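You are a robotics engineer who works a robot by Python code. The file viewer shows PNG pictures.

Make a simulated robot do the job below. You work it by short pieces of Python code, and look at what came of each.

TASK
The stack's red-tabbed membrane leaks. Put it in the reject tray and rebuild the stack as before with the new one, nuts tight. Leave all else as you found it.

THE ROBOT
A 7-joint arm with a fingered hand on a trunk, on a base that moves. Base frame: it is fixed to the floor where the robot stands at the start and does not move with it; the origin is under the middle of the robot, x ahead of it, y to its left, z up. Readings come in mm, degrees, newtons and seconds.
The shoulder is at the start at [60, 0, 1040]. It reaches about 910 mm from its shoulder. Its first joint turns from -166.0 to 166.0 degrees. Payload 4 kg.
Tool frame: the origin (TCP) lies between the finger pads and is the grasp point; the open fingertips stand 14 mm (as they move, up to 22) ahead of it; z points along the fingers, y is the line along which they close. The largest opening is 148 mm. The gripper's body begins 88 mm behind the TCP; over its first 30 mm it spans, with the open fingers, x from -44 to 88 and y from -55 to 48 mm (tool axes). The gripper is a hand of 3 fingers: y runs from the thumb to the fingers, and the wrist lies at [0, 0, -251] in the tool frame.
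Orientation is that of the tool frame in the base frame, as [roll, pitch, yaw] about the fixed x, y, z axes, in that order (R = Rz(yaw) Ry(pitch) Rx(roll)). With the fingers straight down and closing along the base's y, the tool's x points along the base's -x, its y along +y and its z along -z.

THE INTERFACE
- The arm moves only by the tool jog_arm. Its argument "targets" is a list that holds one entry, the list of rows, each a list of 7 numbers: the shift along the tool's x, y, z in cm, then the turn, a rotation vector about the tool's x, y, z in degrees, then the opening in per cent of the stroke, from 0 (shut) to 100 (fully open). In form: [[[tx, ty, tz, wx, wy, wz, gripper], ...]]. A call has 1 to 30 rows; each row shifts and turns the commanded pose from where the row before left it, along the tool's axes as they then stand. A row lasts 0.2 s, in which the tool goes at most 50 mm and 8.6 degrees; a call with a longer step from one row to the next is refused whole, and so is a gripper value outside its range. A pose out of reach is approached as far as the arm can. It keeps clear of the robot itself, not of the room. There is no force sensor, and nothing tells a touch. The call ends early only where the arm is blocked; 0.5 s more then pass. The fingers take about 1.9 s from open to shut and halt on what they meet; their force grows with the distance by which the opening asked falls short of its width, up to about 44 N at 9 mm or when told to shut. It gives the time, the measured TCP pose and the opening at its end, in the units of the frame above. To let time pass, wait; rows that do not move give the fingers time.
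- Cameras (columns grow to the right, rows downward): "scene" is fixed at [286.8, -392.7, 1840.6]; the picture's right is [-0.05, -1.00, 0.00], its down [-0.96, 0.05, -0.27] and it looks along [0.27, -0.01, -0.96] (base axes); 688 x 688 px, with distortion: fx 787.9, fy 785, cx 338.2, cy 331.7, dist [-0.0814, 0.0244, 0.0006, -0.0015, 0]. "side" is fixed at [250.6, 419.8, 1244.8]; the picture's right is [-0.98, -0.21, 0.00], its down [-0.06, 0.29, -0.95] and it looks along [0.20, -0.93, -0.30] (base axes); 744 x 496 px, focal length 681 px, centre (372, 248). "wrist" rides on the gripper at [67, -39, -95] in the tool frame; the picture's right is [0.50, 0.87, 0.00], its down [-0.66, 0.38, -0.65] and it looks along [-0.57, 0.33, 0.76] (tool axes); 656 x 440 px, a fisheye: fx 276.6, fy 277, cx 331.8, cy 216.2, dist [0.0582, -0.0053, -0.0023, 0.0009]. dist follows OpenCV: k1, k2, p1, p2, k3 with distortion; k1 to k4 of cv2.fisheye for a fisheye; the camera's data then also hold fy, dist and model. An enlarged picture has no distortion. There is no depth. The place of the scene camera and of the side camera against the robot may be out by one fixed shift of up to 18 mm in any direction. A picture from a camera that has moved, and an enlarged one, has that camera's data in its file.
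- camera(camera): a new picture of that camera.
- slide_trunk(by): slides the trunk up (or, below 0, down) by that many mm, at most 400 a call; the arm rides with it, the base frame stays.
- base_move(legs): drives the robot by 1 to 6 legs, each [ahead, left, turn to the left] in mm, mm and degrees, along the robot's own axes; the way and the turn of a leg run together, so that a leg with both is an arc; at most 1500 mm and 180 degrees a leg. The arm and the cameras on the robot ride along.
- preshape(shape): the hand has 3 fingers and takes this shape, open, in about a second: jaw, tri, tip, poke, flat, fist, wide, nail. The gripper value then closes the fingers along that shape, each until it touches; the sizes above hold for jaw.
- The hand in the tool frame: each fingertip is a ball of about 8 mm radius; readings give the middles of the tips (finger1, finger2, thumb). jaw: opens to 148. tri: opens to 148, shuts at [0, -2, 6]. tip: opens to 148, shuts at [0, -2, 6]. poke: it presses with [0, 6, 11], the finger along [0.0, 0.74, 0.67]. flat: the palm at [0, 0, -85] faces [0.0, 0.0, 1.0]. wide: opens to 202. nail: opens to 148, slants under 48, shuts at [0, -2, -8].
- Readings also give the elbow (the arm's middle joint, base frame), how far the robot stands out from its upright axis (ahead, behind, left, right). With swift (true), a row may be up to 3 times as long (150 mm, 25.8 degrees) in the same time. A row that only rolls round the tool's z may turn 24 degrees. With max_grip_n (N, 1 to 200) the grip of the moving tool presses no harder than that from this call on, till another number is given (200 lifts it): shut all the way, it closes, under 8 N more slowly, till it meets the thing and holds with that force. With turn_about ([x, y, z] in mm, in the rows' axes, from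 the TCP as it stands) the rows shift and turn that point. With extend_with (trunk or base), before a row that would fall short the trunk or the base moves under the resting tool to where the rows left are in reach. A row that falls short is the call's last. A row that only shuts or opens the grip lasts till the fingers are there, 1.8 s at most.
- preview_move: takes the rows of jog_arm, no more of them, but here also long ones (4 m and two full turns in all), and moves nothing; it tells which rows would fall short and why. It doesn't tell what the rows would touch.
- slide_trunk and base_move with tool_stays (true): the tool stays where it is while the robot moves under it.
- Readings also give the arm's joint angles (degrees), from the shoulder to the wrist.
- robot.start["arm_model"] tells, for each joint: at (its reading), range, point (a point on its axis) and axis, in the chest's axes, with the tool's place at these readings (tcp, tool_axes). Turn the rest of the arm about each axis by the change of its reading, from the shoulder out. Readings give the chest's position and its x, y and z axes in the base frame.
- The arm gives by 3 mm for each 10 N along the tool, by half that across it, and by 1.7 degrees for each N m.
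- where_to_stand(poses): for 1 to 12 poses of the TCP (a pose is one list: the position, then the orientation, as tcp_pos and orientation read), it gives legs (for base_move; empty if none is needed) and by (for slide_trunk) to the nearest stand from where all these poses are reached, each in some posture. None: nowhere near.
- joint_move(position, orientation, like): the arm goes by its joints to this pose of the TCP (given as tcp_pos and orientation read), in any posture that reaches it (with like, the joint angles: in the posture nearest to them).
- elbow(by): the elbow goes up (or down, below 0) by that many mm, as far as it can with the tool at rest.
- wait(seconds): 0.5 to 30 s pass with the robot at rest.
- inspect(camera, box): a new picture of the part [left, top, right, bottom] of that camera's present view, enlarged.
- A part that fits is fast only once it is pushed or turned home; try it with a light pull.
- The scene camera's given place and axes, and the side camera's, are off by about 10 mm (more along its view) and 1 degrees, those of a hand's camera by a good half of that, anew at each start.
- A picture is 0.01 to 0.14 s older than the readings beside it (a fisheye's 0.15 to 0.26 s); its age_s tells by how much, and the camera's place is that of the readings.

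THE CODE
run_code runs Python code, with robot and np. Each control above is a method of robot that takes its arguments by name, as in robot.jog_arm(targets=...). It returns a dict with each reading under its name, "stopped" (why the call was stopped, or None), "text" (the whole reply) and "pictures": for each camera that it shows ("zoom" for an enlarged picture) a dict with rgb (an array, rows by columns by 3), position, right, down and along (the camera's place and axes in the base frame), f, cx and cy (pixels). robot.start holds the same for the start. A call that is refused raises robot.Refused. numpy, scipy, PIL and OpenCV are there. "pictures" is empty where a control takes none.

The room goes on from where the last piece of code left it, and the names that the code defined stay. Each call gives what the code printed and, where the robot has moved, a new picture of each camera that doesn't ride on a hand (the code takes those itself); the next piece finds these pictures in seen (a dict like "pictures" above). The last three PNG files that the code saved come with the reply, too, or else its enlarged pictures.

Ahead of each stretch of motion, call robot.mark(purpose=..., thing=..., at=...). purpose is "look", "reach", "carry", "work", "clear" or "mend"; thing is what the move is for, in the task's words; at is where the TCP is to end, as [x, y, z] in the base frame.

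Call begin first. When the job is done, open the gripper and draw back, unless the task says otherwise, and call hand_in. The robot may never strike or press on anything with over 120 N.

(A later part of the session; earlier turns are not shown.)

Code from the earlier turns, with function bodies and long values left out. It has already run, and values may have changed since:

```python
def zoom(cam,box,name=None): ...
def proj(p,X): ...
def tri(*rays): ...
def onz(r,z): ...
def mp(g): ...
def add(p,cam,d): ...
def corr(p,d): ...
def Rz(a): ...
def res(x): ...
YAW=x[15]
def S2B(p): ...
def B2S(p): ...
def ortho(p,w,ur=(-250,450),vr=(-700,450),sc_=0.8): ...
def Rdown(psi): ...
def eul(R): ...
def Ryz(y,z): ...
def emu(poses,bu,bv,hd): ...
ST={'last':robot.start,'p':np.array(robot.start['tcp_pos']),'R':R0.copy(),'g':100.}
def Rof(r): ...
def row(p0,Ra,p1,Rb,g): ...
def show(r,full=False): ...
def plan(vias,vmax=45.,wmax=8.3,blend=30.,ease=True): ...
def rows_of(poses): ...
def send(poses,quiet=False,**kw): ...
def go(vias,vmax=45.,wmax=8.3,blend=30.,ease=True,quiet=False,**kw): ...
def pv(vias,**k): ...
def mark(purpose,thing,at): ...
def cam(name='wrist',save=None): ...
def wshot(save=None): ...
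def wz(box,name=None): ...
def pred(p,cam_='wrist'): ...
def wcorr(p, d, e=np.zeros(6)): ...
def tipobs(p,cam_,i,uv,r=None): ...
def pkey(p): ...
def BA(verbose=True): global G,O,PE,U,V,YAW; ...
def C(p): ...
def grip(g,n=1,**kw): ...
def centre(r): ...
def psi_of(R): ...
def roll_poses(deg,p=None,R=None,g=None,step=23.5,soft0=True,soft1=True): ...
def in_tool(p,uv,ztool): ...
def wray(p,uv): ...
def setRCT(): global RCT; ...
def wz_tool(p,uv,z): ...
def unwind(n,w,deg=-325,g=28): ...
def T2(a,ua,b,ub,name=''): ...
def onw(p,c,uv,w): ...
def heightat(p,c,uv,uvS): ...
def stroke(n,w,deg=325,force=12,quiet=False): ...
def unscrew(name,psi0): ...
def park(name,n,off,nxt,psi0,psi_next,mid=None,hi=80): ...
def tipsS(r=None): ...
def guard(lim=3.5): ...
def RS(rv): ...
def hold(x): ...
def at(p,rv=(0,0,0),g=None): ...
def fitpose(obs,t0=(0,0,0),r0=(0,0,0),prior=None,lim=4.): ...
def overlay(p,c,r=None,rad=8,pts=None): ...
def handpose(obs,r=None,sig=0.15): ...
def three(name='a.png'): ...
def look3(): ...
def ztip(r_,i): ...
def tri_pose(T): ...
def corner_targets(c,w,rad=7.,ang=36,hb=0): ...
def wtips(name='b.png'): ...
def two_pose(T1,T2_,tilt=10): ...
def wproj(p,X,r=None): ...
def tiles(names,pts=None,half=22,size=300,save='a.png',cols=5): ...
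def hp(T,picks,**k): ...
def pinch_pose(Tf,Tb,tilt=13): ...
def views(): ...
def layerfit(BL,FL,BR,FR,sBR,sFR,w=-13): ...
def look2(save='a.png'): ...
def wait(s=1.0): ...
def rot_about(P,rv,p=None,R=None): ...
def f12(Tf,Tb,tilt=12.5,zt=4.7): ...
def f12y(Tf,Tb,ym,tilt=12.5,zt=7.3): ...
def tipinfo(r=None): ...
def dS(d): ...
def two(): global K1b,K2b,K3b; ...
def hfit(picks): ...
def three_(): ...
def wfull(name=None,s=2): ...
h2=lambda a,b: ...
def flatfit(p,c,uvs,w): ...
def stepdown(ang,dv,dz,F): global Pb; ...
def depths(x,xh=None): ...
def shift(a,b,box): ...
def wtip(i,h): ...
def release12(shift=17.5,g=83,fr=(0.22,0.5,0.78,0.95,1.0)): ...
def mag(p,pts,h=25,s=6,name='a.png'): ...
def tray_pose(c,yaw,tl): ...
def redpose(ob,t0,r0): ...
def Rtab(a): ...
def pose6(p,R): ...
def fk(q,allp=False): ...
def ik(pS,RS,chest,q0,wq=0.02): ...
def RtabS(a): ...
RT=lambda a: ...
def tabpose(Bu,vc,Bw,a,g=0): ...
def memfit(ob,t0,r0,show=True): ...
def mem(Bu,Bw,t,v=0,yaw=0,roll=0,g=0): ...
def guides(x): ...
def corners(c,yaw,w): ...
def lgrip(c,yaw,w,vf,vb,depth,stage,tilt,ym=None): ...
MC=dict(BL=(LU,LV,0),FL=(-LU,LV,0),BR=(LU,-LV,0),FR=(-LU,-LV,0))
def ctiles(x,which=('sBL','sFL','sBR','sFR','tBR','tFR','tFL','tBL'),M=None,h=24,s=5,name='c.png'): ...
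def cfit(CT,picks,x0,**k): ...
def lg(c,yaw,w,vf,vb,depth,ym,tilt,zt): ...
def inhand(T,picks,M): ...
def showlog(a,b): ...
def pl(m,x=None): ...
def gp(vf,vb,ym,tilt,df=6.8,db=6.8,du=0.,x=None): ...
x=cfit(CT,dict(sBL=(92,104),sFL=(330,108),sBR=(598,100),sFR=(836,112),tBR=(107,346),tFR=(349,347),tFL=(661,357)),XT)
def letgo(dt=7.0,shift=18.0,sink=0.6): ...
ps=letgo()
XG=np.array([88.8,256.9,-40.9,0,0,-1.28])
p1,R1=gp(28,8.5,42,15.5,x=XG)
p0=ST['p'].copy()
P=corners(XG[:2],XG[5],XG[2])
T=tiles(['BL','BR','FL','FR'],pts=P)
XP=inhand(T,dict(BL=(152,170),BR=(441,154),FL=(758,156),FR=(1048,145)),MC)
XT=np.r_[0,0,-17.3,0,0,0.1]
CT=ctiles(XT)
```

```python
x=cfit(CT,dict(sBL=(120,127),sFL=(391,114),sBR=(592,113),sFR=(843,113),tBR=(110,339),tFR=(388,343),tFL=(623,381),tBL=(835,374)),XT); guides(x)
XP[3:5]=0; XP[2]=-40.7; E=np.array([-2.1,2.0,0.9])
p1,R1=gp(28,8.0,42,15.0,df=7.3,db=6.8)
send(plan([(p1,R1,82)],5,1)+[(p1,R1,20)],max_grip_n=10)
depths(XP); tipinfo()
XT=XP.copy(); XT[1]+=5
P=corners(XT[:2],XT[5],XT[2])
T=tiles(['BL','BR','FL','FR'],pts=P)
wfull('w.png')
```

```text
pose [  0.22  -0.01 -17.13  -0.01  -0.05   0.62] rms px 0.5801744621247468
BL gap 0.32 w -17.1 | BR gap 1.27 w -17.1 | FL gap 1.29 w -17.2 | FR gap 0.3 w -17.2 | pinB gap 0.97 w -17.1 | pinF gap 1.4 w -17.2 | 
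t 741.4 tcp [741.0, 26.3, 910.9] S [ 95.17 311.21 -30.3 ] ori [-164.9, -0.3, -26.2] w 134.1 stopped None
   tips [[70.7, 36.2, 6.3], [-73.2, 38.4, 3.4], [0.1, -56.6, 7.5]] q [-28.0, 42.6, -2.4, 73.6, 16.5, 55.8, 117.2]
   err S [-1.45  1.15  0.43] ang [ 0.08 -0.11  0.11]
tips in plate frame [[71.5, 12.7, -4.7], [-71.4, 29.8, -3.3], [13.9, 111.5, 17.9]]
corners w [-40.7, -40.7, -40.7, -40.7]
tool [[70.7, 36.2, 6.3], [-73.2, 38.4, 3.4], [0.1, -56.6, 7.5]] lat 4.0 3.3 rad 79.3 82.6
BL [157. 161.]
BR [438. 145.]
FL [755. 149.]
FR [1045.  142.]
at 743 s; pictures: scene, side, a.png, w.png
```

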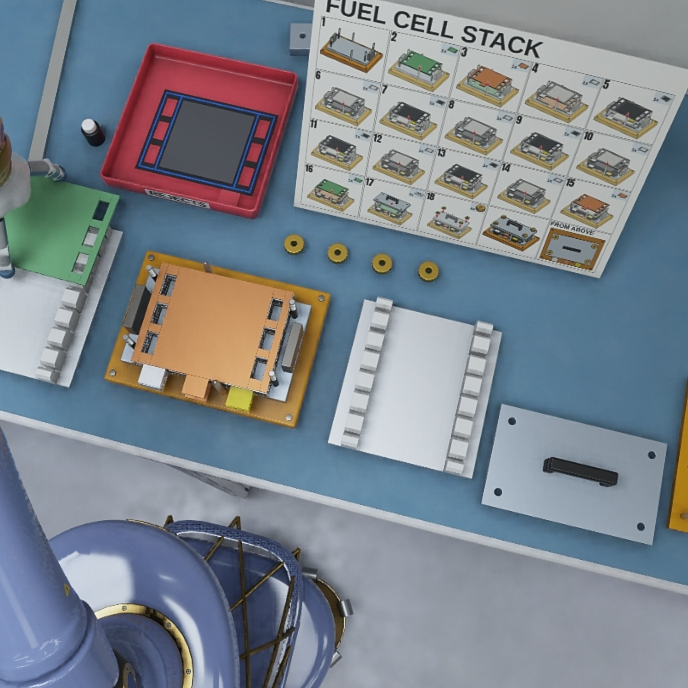

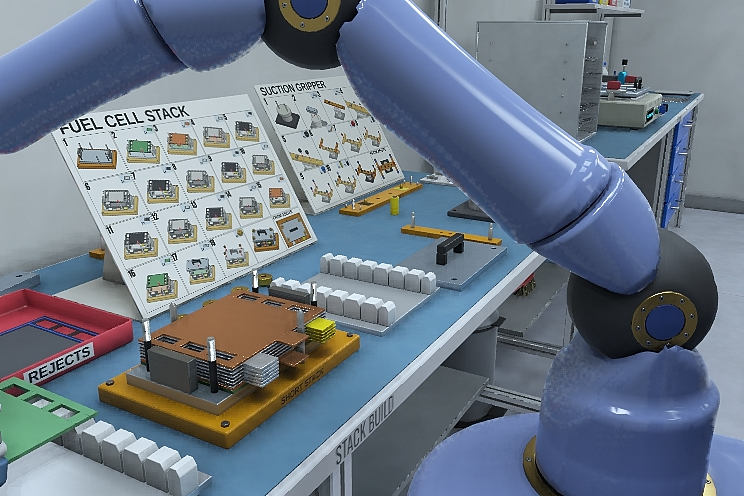

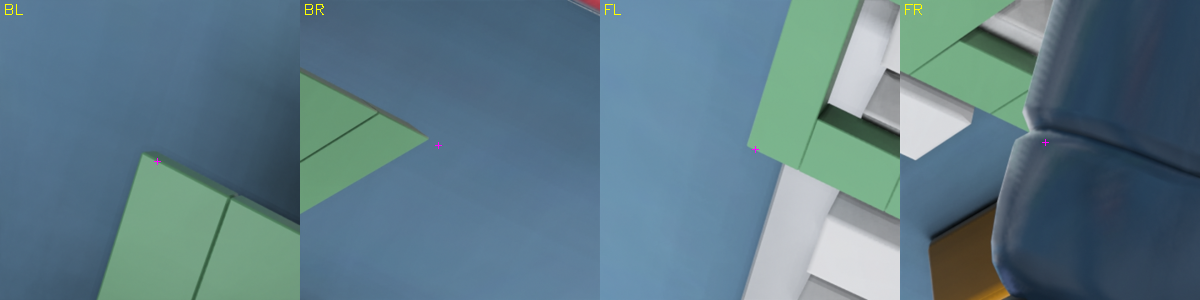

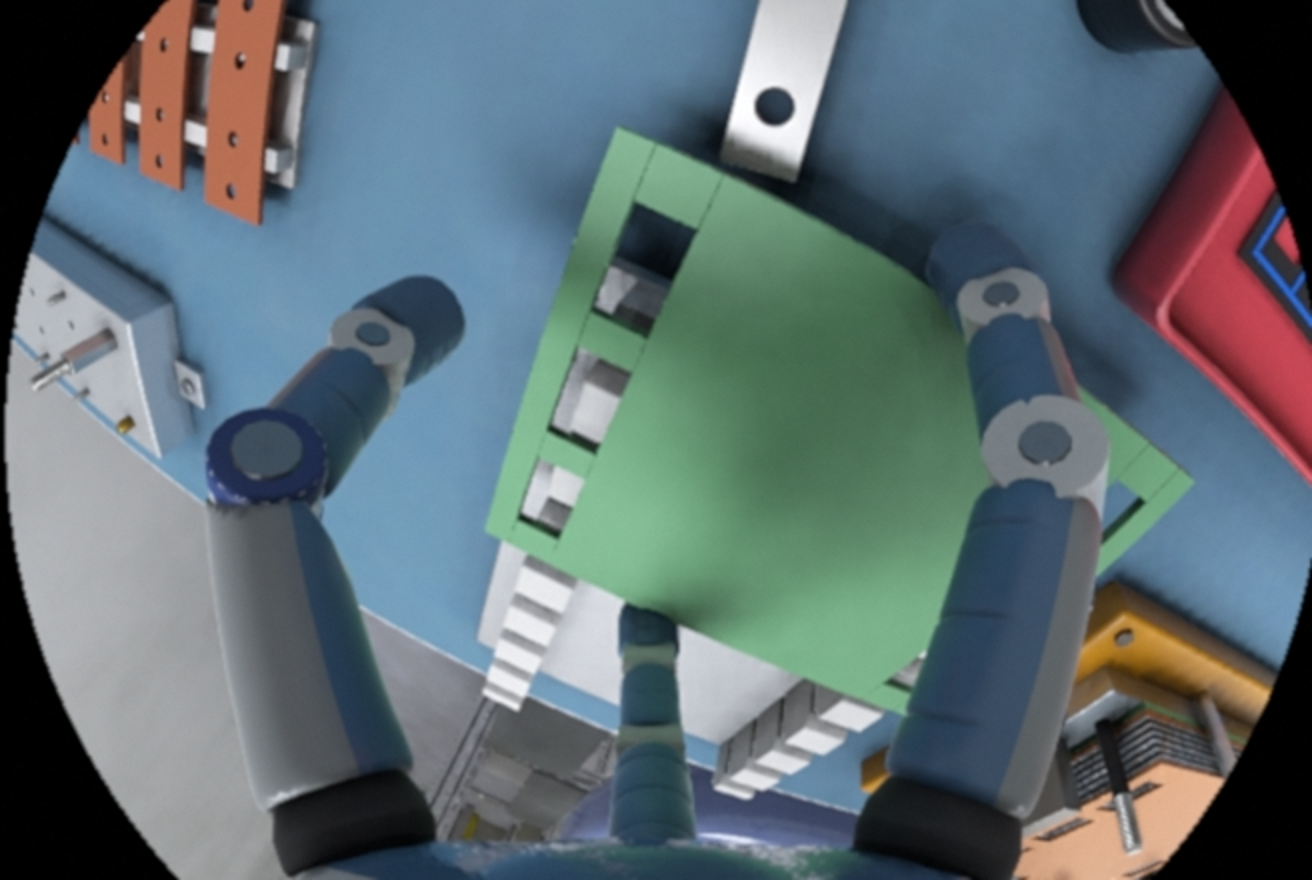

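```python
XP=inhand(T,dict(BL=(142,153),BR=(429,139),FL=(748,146),FR=(1034,136)),MC)
```

```text
plate (by reading) [ 88.09 262.35 -40.78   0.12  -0.1   -1.11] res [-0.   0.2 -1.   1.3 -1.6 -1.2  2.7 -0.5]
tips in plate frame [[71.6, 6.2, -4.8], [-71.3, 23.3, -3.1], [14.1, 105.1, 17.7]]
corners w [-40.5, -40.8, -41.1, -40.7]
at 743 s; pictures: none, as the robot has not moved
```

```python
XP[3:5]=0; E=np.array([-1.9,2.2,1.0])
XT=XP.copy(); XT[1]-=2.5
p2,R2=gp(23.5,6.5,31.5,15.5,df=7.4,db=6.6,x=XT)
XT[1]-=1.5
p3,R3=gp(23.5,7.0,25.5,15.0,df=7.4,db=6.4,x=XT)
print(B2S(ST['p']),B2S(p2),B2S(p3))
go([(p2,R2,20)],vmax=3.5,wmax=1,max_grip_n=16); tipinfo()
send(plan([(p3,R3,20)],2.5,1)+[(p3,R3,20)]*3,max_grip_n=23); tipinfo()
XT[1]+=1.5
P=corners(XT[:2],XT[5],XT[2])
T=tiles(['BL','BR','FL','FR'],pts=P)
wfull('w.png')
```

```text
[ 96.62 310.06 -30.73] [ 94.14 300.79 -33.33] [ 93.27 293.94 -35.03]
t 745.9 tcp [735.9, 20.8, 909.4] S [ 91.92 304.45 -31.8 ] ori [-164.5, -0.2, -25.3] w 129.2 stopped None
   tips [[69.3, 30.2, 7.3], [-73.1, 32.8, 5.1], [-0.3, -48.7, 8.4]] q [-26.8, 41.7, -1.7, 75.6, 17.0, 55.0, 114.8]
   err S [-2.22  3.66  1.52] ang [ 0.02  0.12 -0.17]
tool [[69.3, 30.2, 7.3], [-73.1, 32.8, 5.1], [-0.3, -48.7, 8.4]] lat 8.5 8.1 rad 75.1 79.7
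t 747.6 tcp [731.7, 12.9, 908.4] S [ 90.23 295.66 -32.8 ] ori [-165.3, -0.4, -25.1] w 123.1 stopped None
   tips [[68.4, 24.9, 7.6], [-72.8, 27.8, 6.8], [-0.2, -40.0, 6.4]] q [-26.7, 41.1, -2.1, 76.7, 16.6, 54.8, 114.5]
   err S [-3.03  1.72  2.23] ang [-0.3   0.04 -0.18]
tool [[68.4, 24.9, 7.6], [-72.8, 27.8, 6.8], [-0.2, -40.0, 6.4]] lat 12.6 12.3 rad 71.7 76.9
BL [160. 160.]
BR [440. 148.]
FL [756. 150.]
FR [1047.  147.]
at 749 s; pictures: scene, side, a.png, w.png
```

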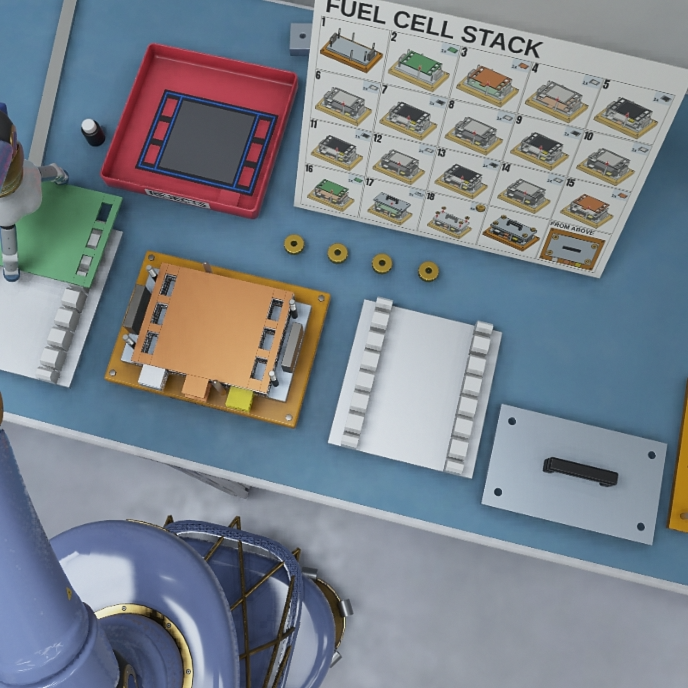

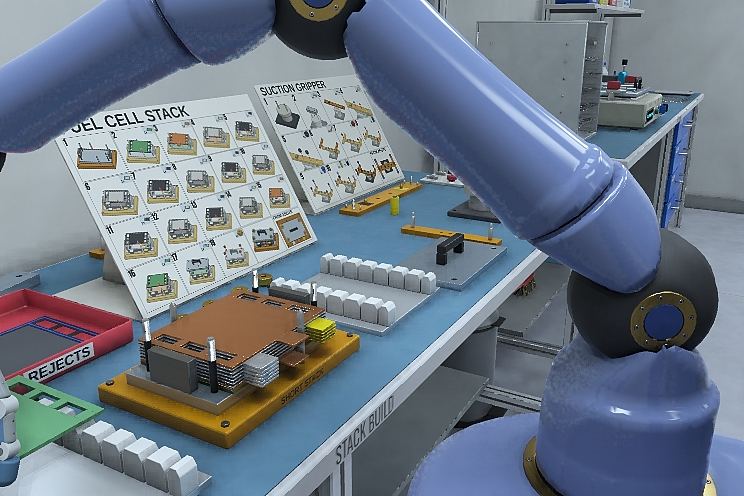

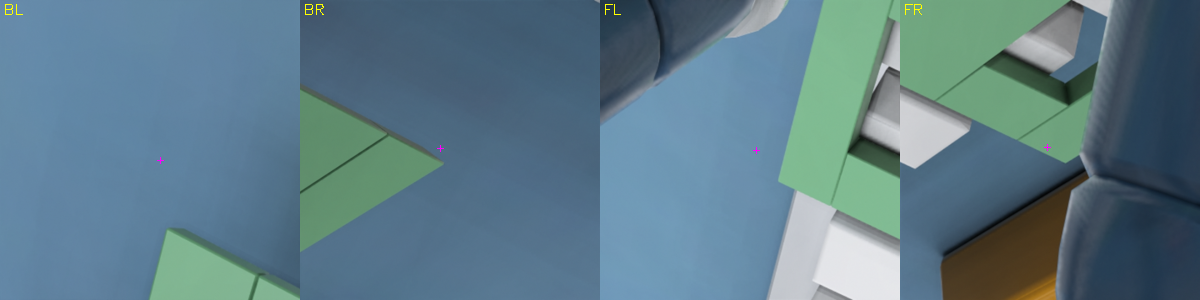

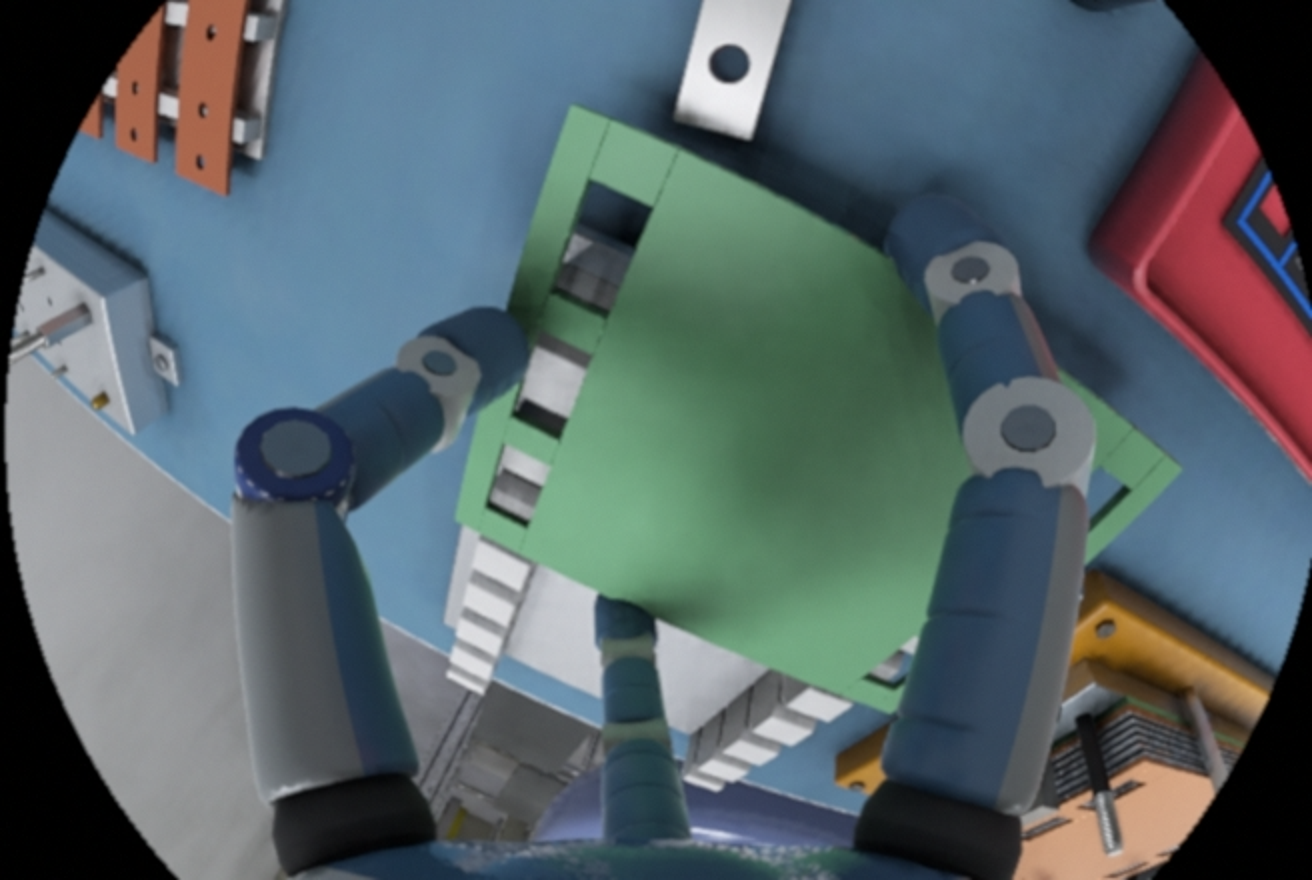

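```python
XP=inhand(T,dict(BL=(167,229),BR=(444,163),FL=(778,180),FR=(1067,163)),MC)
t=(tipsS()-XP[:3]); assert t[0,2]<-4 and t[1,2]<-4
mid=(tipsS()[0]+tipsS()[1])/2-(B2S(ST['last']['tcp_pos'])-B2S(ST['p']))
ax=(Rz(YAW).T@ST['R'])[:,0]
pa,Ra=rot_about(mid,-2.0*ax); pb,Rb=rot_about(mid,-3.5*ax)
mark('carry','green insulator',S2B([7,38,-6]))
go([(pa+[0,0,2],Ra,20),(pb+[0,0,14],Rb,20)],vmax=3.5,wmax=0.9,blend=1); tipinfo()
XT=XP.copy(); XT[2]+=11
P=corners(XT[:2],XT[5],XT[2])
T=tiles(['BL','BR','FL','FR'],pts=P)
```

```text
plate (by reading) [ 85.2  256.62 -40.68  -0.14  -0.02  -0.04] res [-0.1 -0.3  0.  -0.1  0.6  0.4 -0.6  0.2]
tips in plate frame [[69.8, 7.7, -5.3], [-70.5, 24.2, -6.2], [10.3, 79.0, 12.0]]
corners w [-40.9, -40.4, -40.5, -40.9]
t 751.0 tcp [733.6, 12.0, 920.1] S [ 92.32 295.36 -21.1 ] ori [-168.6, -0.4, -25.2] w 122.9 stopped None
   tips [[68.4, 24.9, 7.6], [-72.8, 27.8, 6.8], [-0.2, -40.0, 6.4]] q [-29.0, 41.8, -4.1, 72.8, 13.9, 59.4, 117.7]
   err S [-1.07  0.64  1.4 ] ang [-0.1   0.02 -0.28]
tool [[68.4, 24.9, 7.6], [-72.8, 27.8, 6.8], [-0.2, -40.0, 6.4]] lat 12.6 12.3 rad 71.7 76.9
BL [158. 160.]
BR [440. 150.]
FL [755. 147.]
FR [1045.  146.]
at 751 s; pictures: scene, side, a.png
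```

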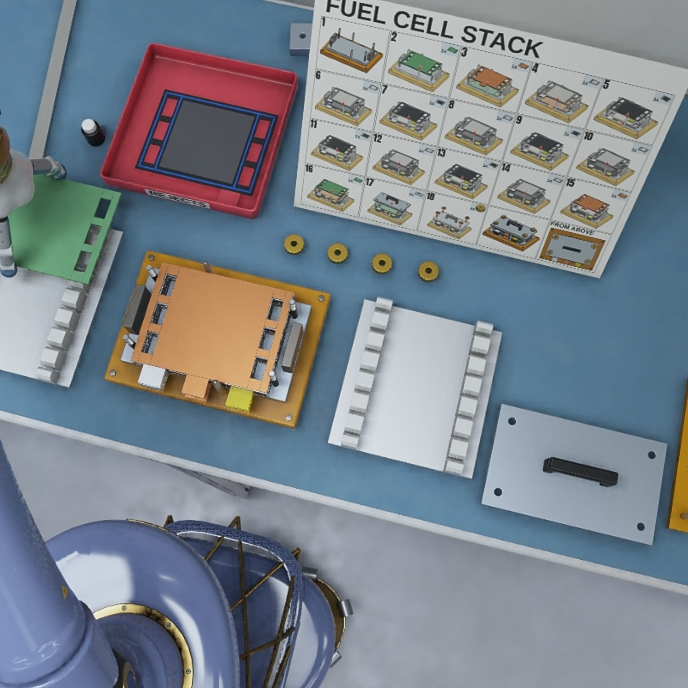

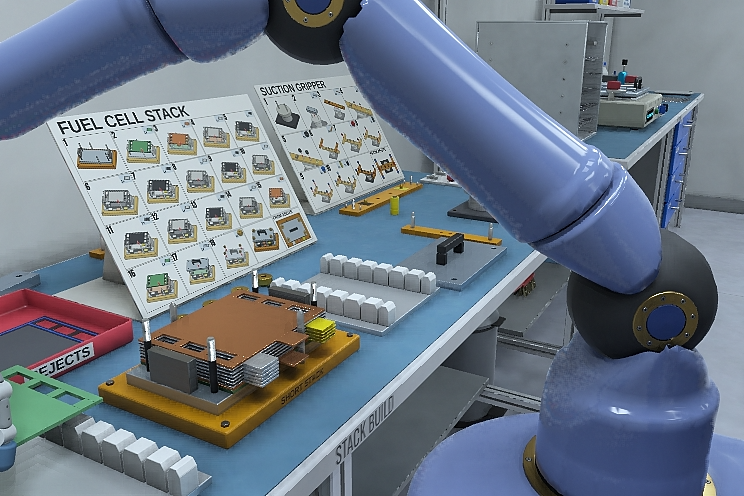

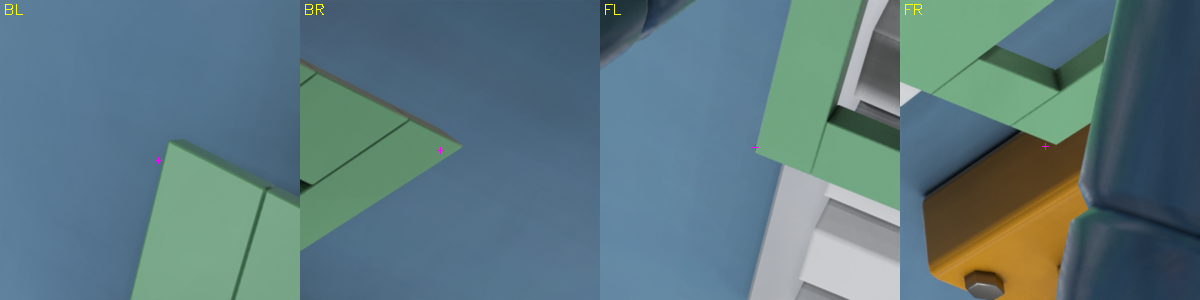

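```python
XP=inhand(T,dict(BL=(169,141),BR=(463,147),FL=(755,152),FR=(1057,145)),MC)
assert abs(XP[3])<3 and XP[2]>-34
xc=XP.copy(); xc[:3]-=B2S(ST['last']['tcp_pos'])-B2S(ST['p']); hold(xc)
tgt=at((2.5,-1.8,21.5),(0,0,0.4),20)
mark('carry','green insulator',tgt[0])
vias=[at(xc[:3]+[0,0,20],xc[3:]*0.6,20),at((55,212,35),(0,0,0.3),20),at((3,110,36),(0,0,0.4),20),at((2.5,8,35),(0,0,0.4),20),tgt]
ps=plan(vias,vmax=22,wmax=0.8,blend=30); print(len(ps))
send(ps); tipinfo()
D1=zoom('side',[120,240,345,390],'d.png'); S1=zoom('scene',[130,230,330,430],'s.png')
XT=np.r_[0,0,21.5,0,0,0.1]; CT=ctiles(XT,which=('sBL','sFL','sBR','sFR','tBR','tFR','tFL'))
```

```text
plate (by reading) [ 87.07 255.52 -28.29   0.74  -0.05  -0.21] res [ 0.1  0.1  0.2 -0.2 -0.   0.  -0.3  0. ]
tips in plate frame [[69.8, 7.8, -4.9], [-70.5, 24.1, -5.7], [10.4, 80.1, 7.8]]
corners w [-27.1, -29.3, -29.4, -27.3]
17
t 754.7 tcp [576.8, -205.8, 971.6] S [ 6.68 41.02 30.4 ] ori [-169.3, -0.6, -24.3] w 122.9 stopped None
   tips [[68.4, 24.9, 7.6], [-72.8, 27.8, 6.8], [-0.2, -40.0, 6.4]] q [-9.5, 15.0, -11.3, 107.0, 16.0, 57.6, 87.1]
   err S [-0.64  2.83  2.23] ang [-0.08 -0.14  0.  ]
tool [[68.4, 24.9, 7.6], [-72.8, 27.8, 6.8], [-0.2, -40.0, 6.4]] lat 12.6 12.3 rad 71.7 76.9
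{'sBL': (122, 122), 'sFL': (367, 122), 'sBR': (612, 122), 'sFR': (857, 122), 'tBR': (122, 367), 'tFR': (367, 367), 'tFL': (612, 367)}
at 755 s; pictures: scene, side, d.png, s.png, c.png
```

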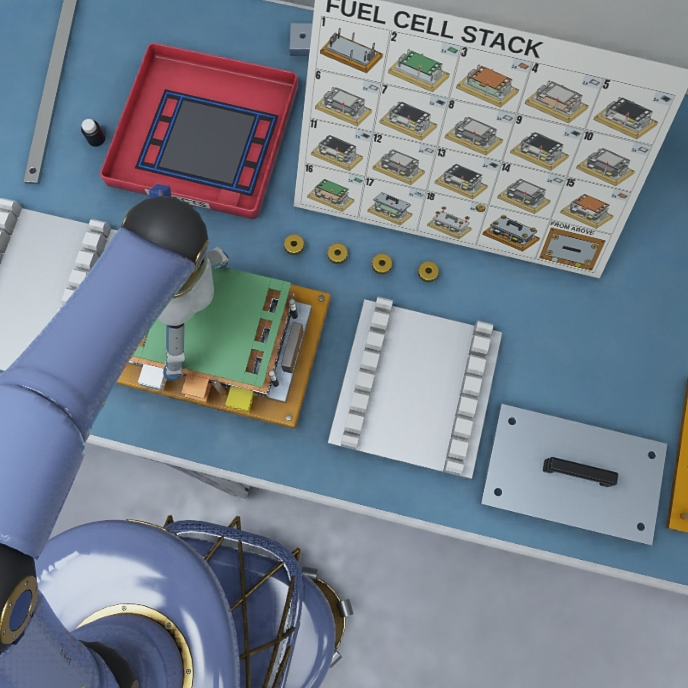

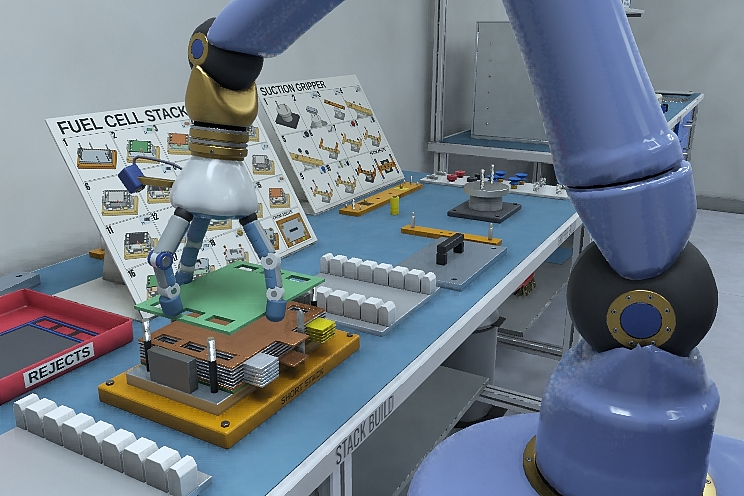

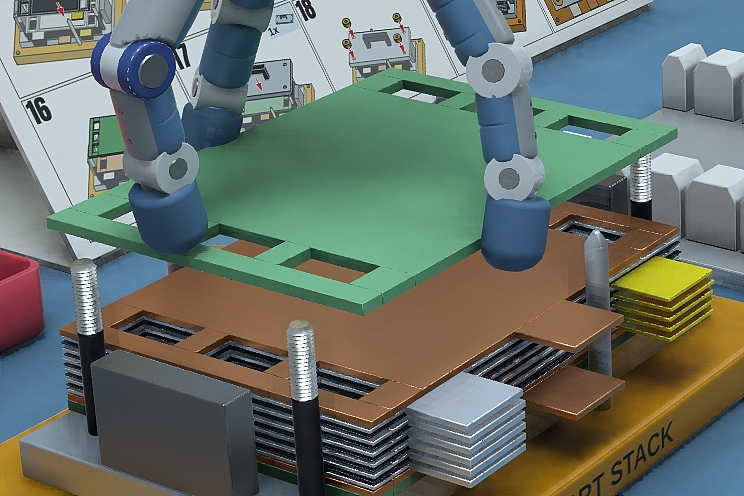

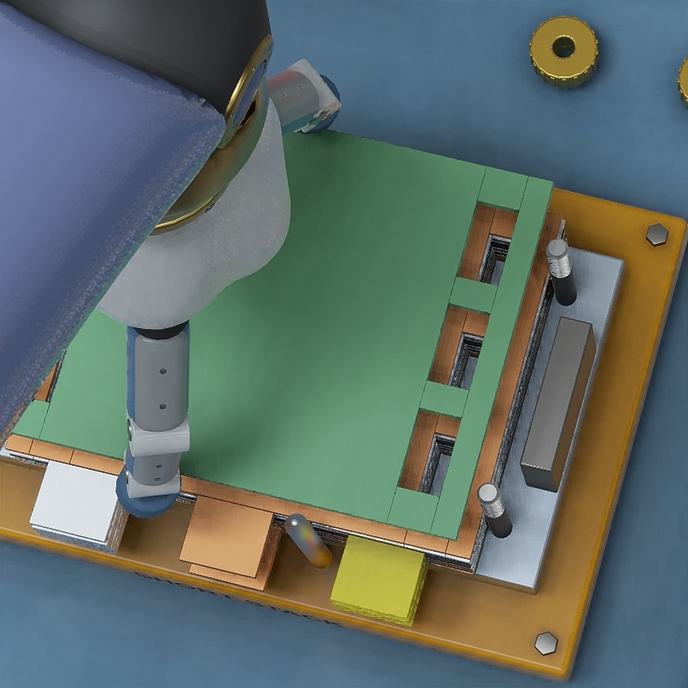

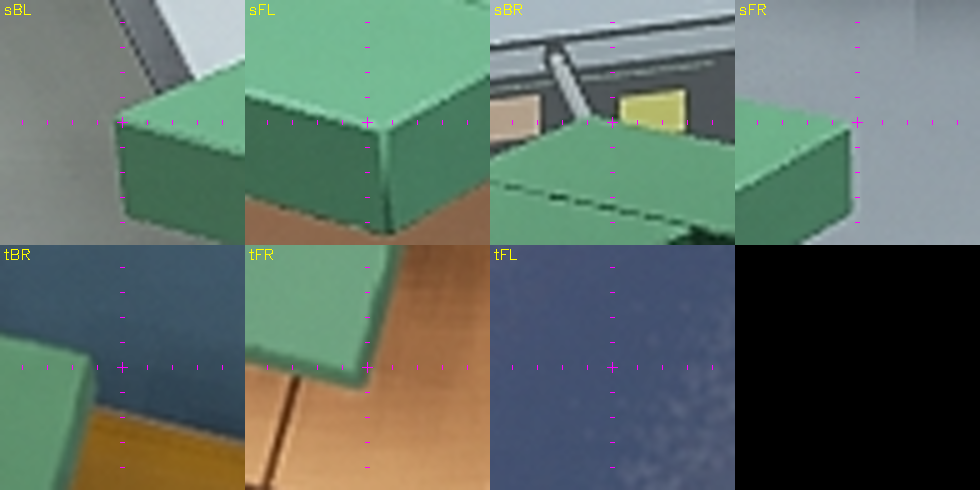

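```python
x=cfit(CT,dict(sBL=(114,120),sFL=(384,128),sBR=(594,118),sFR=(852,125),tBR=(89,356),tFR=(356,370)),XT); guides(x); depths(x)
hold(x)
mark('carry','green insulator',at((0,0,-13.1),(0,0,0.1))[0])
go([at((0,0,19),(0,0,0.15),20),at((0,0,-3),(0,0,0.15),20)],vmax=4,wmax=0.4,blend=2); tipinfo()
XT=np.r_[0,0,-3,0,0,0.1]; CT=ctiles(XT,which=('sBL','sFL','sBR','sFR','tBR','tFR','tFL'))
D1=zoom('side',[120,240,345,390],'d.png')
```

```text
pose [-0.63  0.88 21.9   0.05 -0.25  0.43] rms px 0.24320556981511743
BL gap -0.42 w 22.2 | BR gap 2.01 w 22.0 | FL gap 0.25 w 21.8 | FR gap 1.35 w 21.6 | pinB gap 1.72 w 22.2 | pinF gap 0.48 w 21.6 | 
tips in plate frame [[72.5, 8.2, -3.2], [-67.9, 23.9, -3.8], [12.8, 80.3, 9.5]]
corners w [22.3, 22.1, 21.5, 21.7]
t 756.6 tcp [576.0, -206.5, 946.0] S [ 6.12 40.12  4.8 ] ori [-169.5, -0.2, -24.6] w 122.9 stopped None
   tips [[68.4, 24.9, 7.6], [-72.8, 27.8, 6.8], [-0.2, -40.0, 6.4]] q [-9.2, 17.2, -11.1, 108.8, 17.0, 54.2, 86.2]
   err S [-2.04  2.84  1.59] ang [-0.18  0.03 -0.02]
tool [[68.4, 24.9, 7.6], [-72.8, 27.8, 6.8], [-0.2, -40.0, 6.4]] lat 12.6 12.3 rad 71.7 76.9
{'sBL': (122, 122), 'sFL': (367, 122), 'sBR': (612, 122), 'sFR': (857, 122), 'tBR': (122, 367), 'tFR': (367, 367), 'tFL': (612, 367)}
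at 757 s; pictures: scene, side, c.png, d.png
```

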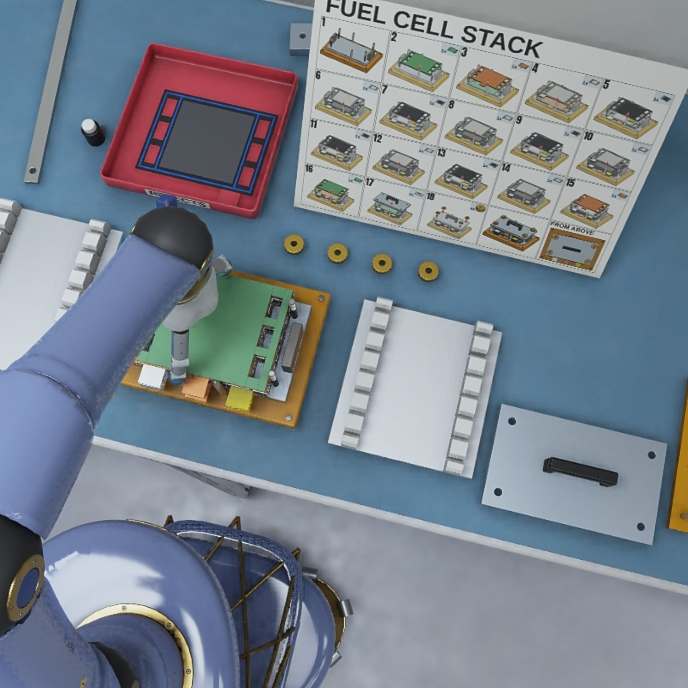

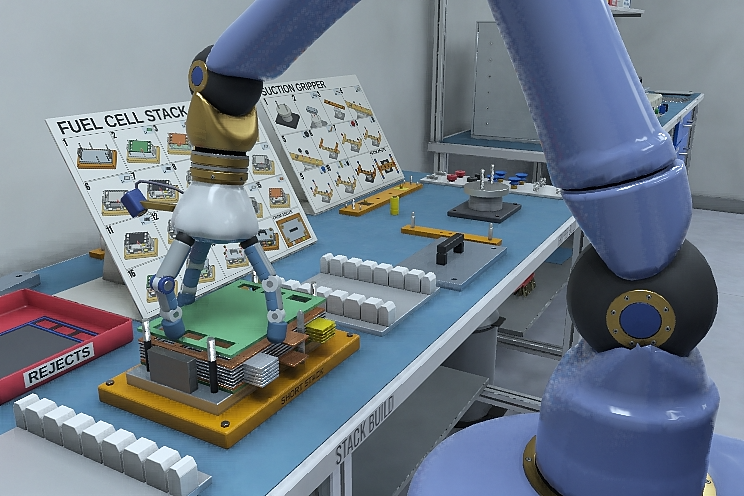

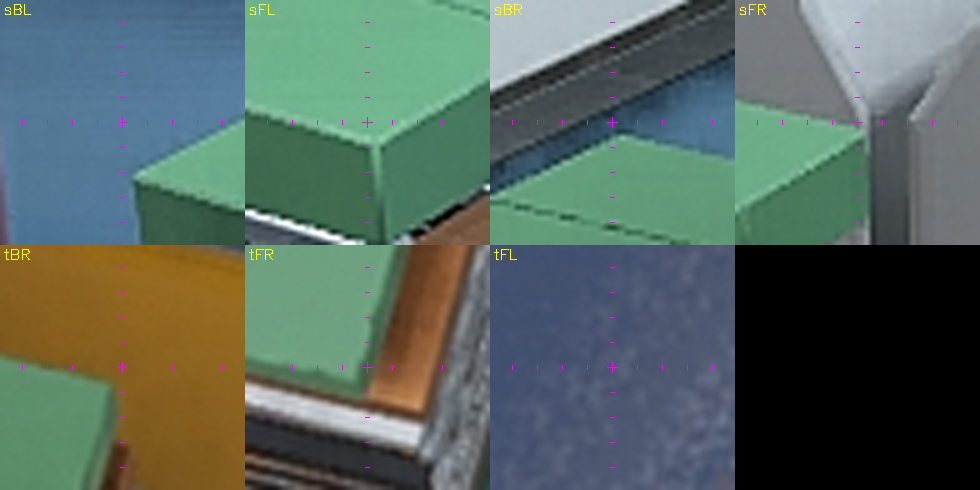

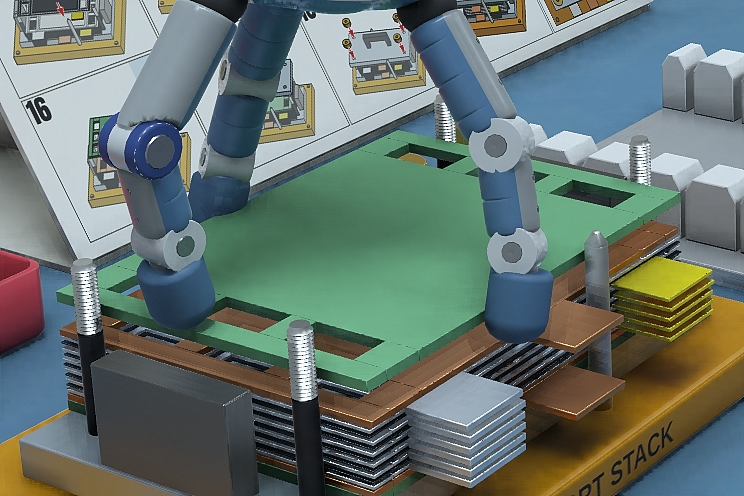

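```python
x=cfit(CT,dict(sBL=(134,179),sFL=(375,144),sBR=(621,135),sFR=(866,129),tBR=(108,383),tFR=(357,379)),XT); guides(x); depths(x)
assert abs(x[0])<1.3 and abs(x[1])<1
hold(x)
go([at((-0.2,0,-6.0),(0,0,0.15),20),at((-0.3,0,-13.0),(0,0,0.15),20)],vmax=3.2,wmax=0.4,blend=1); tipinfo()
XT=np.r_[0,0,-13.1,0,0,0.1]; CT=ctiles(XT,which=('sBL','sFL','sBR','sFR','tBR','tFR','tFL'))
D1=zoom('side',[120,240,345,390],'d.png')
```

```text
pose [-0.63  0.34 -3.68 -0.31  0.43  0.1 ] rms px 0.8293132198868232
BL gap 0.38 w -4.5 | BR gap 1.22 w -3.6 | FL gap 0.54 w -3.8 | FR gap 1.06 w -2.9 | pinB gap 1.58 w -4.3 | pinF gap 0.32 w -3.0 | 
tips in plate frame [[71.7, 7.9, -2.7], [-68.7, 23.5, -3.9], [11.9, 79.9, 10.0]]
corners w [-4.6, -3.7, -2.7, -3.6]
t 758.7 tcp [575.1, -208.1, 937.5] S [ 5.73 38.32 -3.7 ] ori [-169.1, -0.5, -24.7] w 122.8 stopped None
   tips [[68.4, 24.9, 7.6], [-72.8, 27.8, 6.8], [-0.2, -40.0, 6.4]] q [-8.6, 17.8, -10.9, 109.7, 18.1, 52.6, 84.8]
   err S [-2.67  1.41  2.15] ang [-0.13  0.11 -0.17]
tool [[68.4, 24.9, 7.6], [-72.8, 27.8, 6.8], [-0.2, -40.0, 6.4]] lat 12.6 12.3 rad 71.7 76.9
{'sBL': (122, 122), 'sFL': (367, 122), 'sBR': (612, 122), 'sFR': (857, 122), 'tBR': (122, 367), 'tFR': (367, 367), 'tFL': (612, 367)}
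at 761 s; pictures: scene, side, c.png, d.png
```

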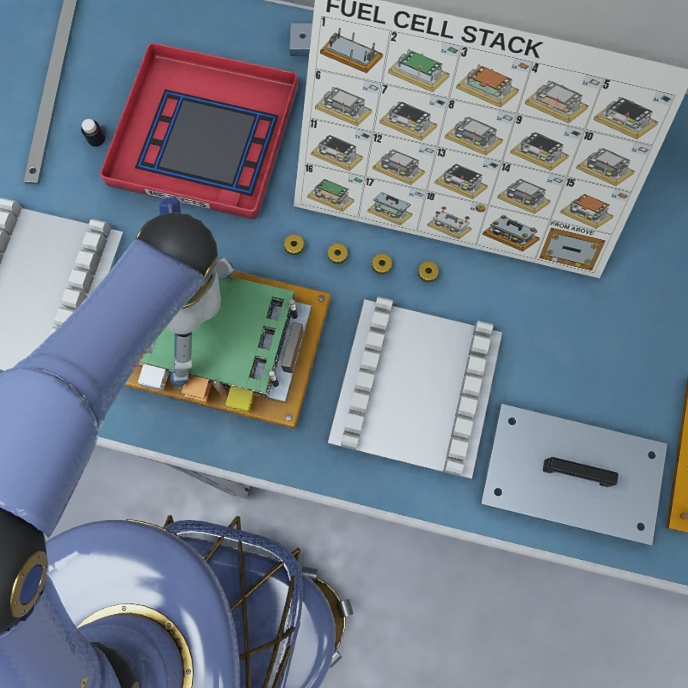

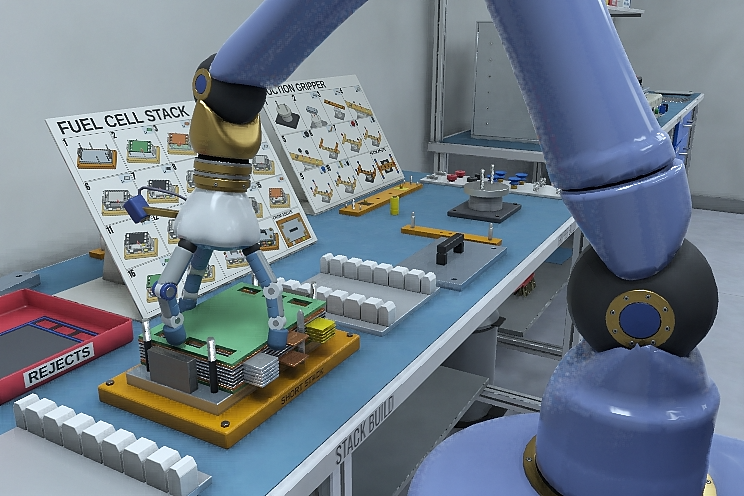

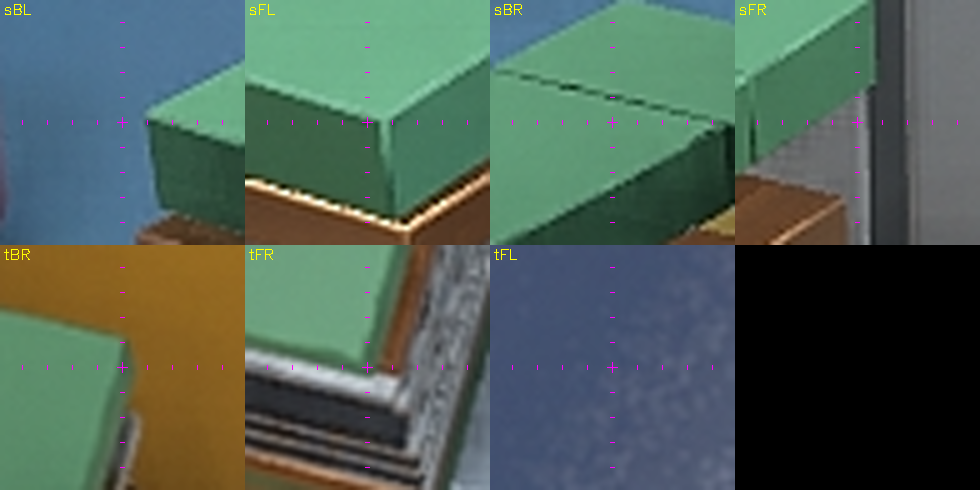

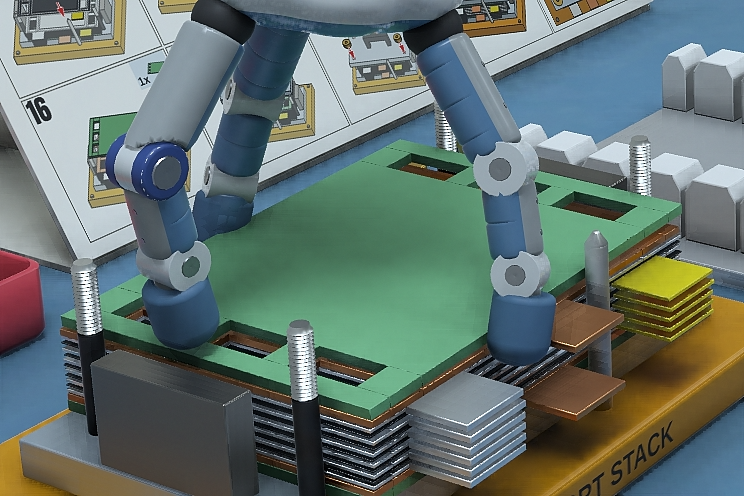

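```python
x=cfit(CT,dict(sBL=(146,117),sFL=(384,120),sBR=(630,-1),sFR=(876,-4),tBR=(127,339),tFR=(364,358)),XT); guides(x); depths(x)
```

```text
pose [ -0.4   -0.69 -10.45  -1.85  -0.08  -0.03] rms px 0.33897506509245406
BL gap 1.56 w -13.1 | BR gap 0.13 w -7.7 | FL gap 1.51 w -13.2 | FR gap 0.18 w -7.8 | pinB gap 1.28 w -11.3 | pinF gap 0.49 w -9.7 | 
tips in plate frame [[71.0, 7.4, -4.7], [-69.4, 22.9, -5.0], [11.2, 78.9, 10.6]]
corners w [-13.1, -7.6, -7.8, -13.3]
at 761 s; pictures: none, as the robot has not moved
```

```python
p=ST['p']+dS([0.3,1.9,0])
send([(ST['p']+dS([0.2,1.1,0]),ST['R'],20),(p,ST['R'],20),(p,ST['R'],20)]); tipinfo()
CT=ctiles(XT,which=('sBL','sFL','sBR','sFR','tBR','tFR','tFL'))
D1=zoom('side',[120,240,345,390],'d.png')
```

```text
t 763.2 tcp [576.5, -206.7, 935.1] S [ 6.66 40.08 -6.1 ] ori [-169.0, -0.4, -24.7] w 122.7 stopped None
   tips [[68.4, 24.9, 7.6], [-72.8, 27.8, 6.8], [-0.2, -40.0, 6.4]] q [-8.6, 18.0, -10.8, 109.6, 18.2, 52.5, 84.8]
   err S [-2.05  1.26 -0.25] ang [-0.02  0.2  -0.17]
tool [[68.4, 24.9, 7.6], [-72.8, 27.8, 6.8], [-0.2, -40.0, 6.4]] lat 12.6 12.3 rad 71.7 76.9
{'sBL': (122, 122), 'sFL': (367, 122), 'sBR': (612, 122), 'sFR': (857, 122), 'tBR': (122, 367), 'tFR': (367, 367), 'tFL': (612, 367)}
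at 765 s; pictures: scene, side, c.png, d.png
```

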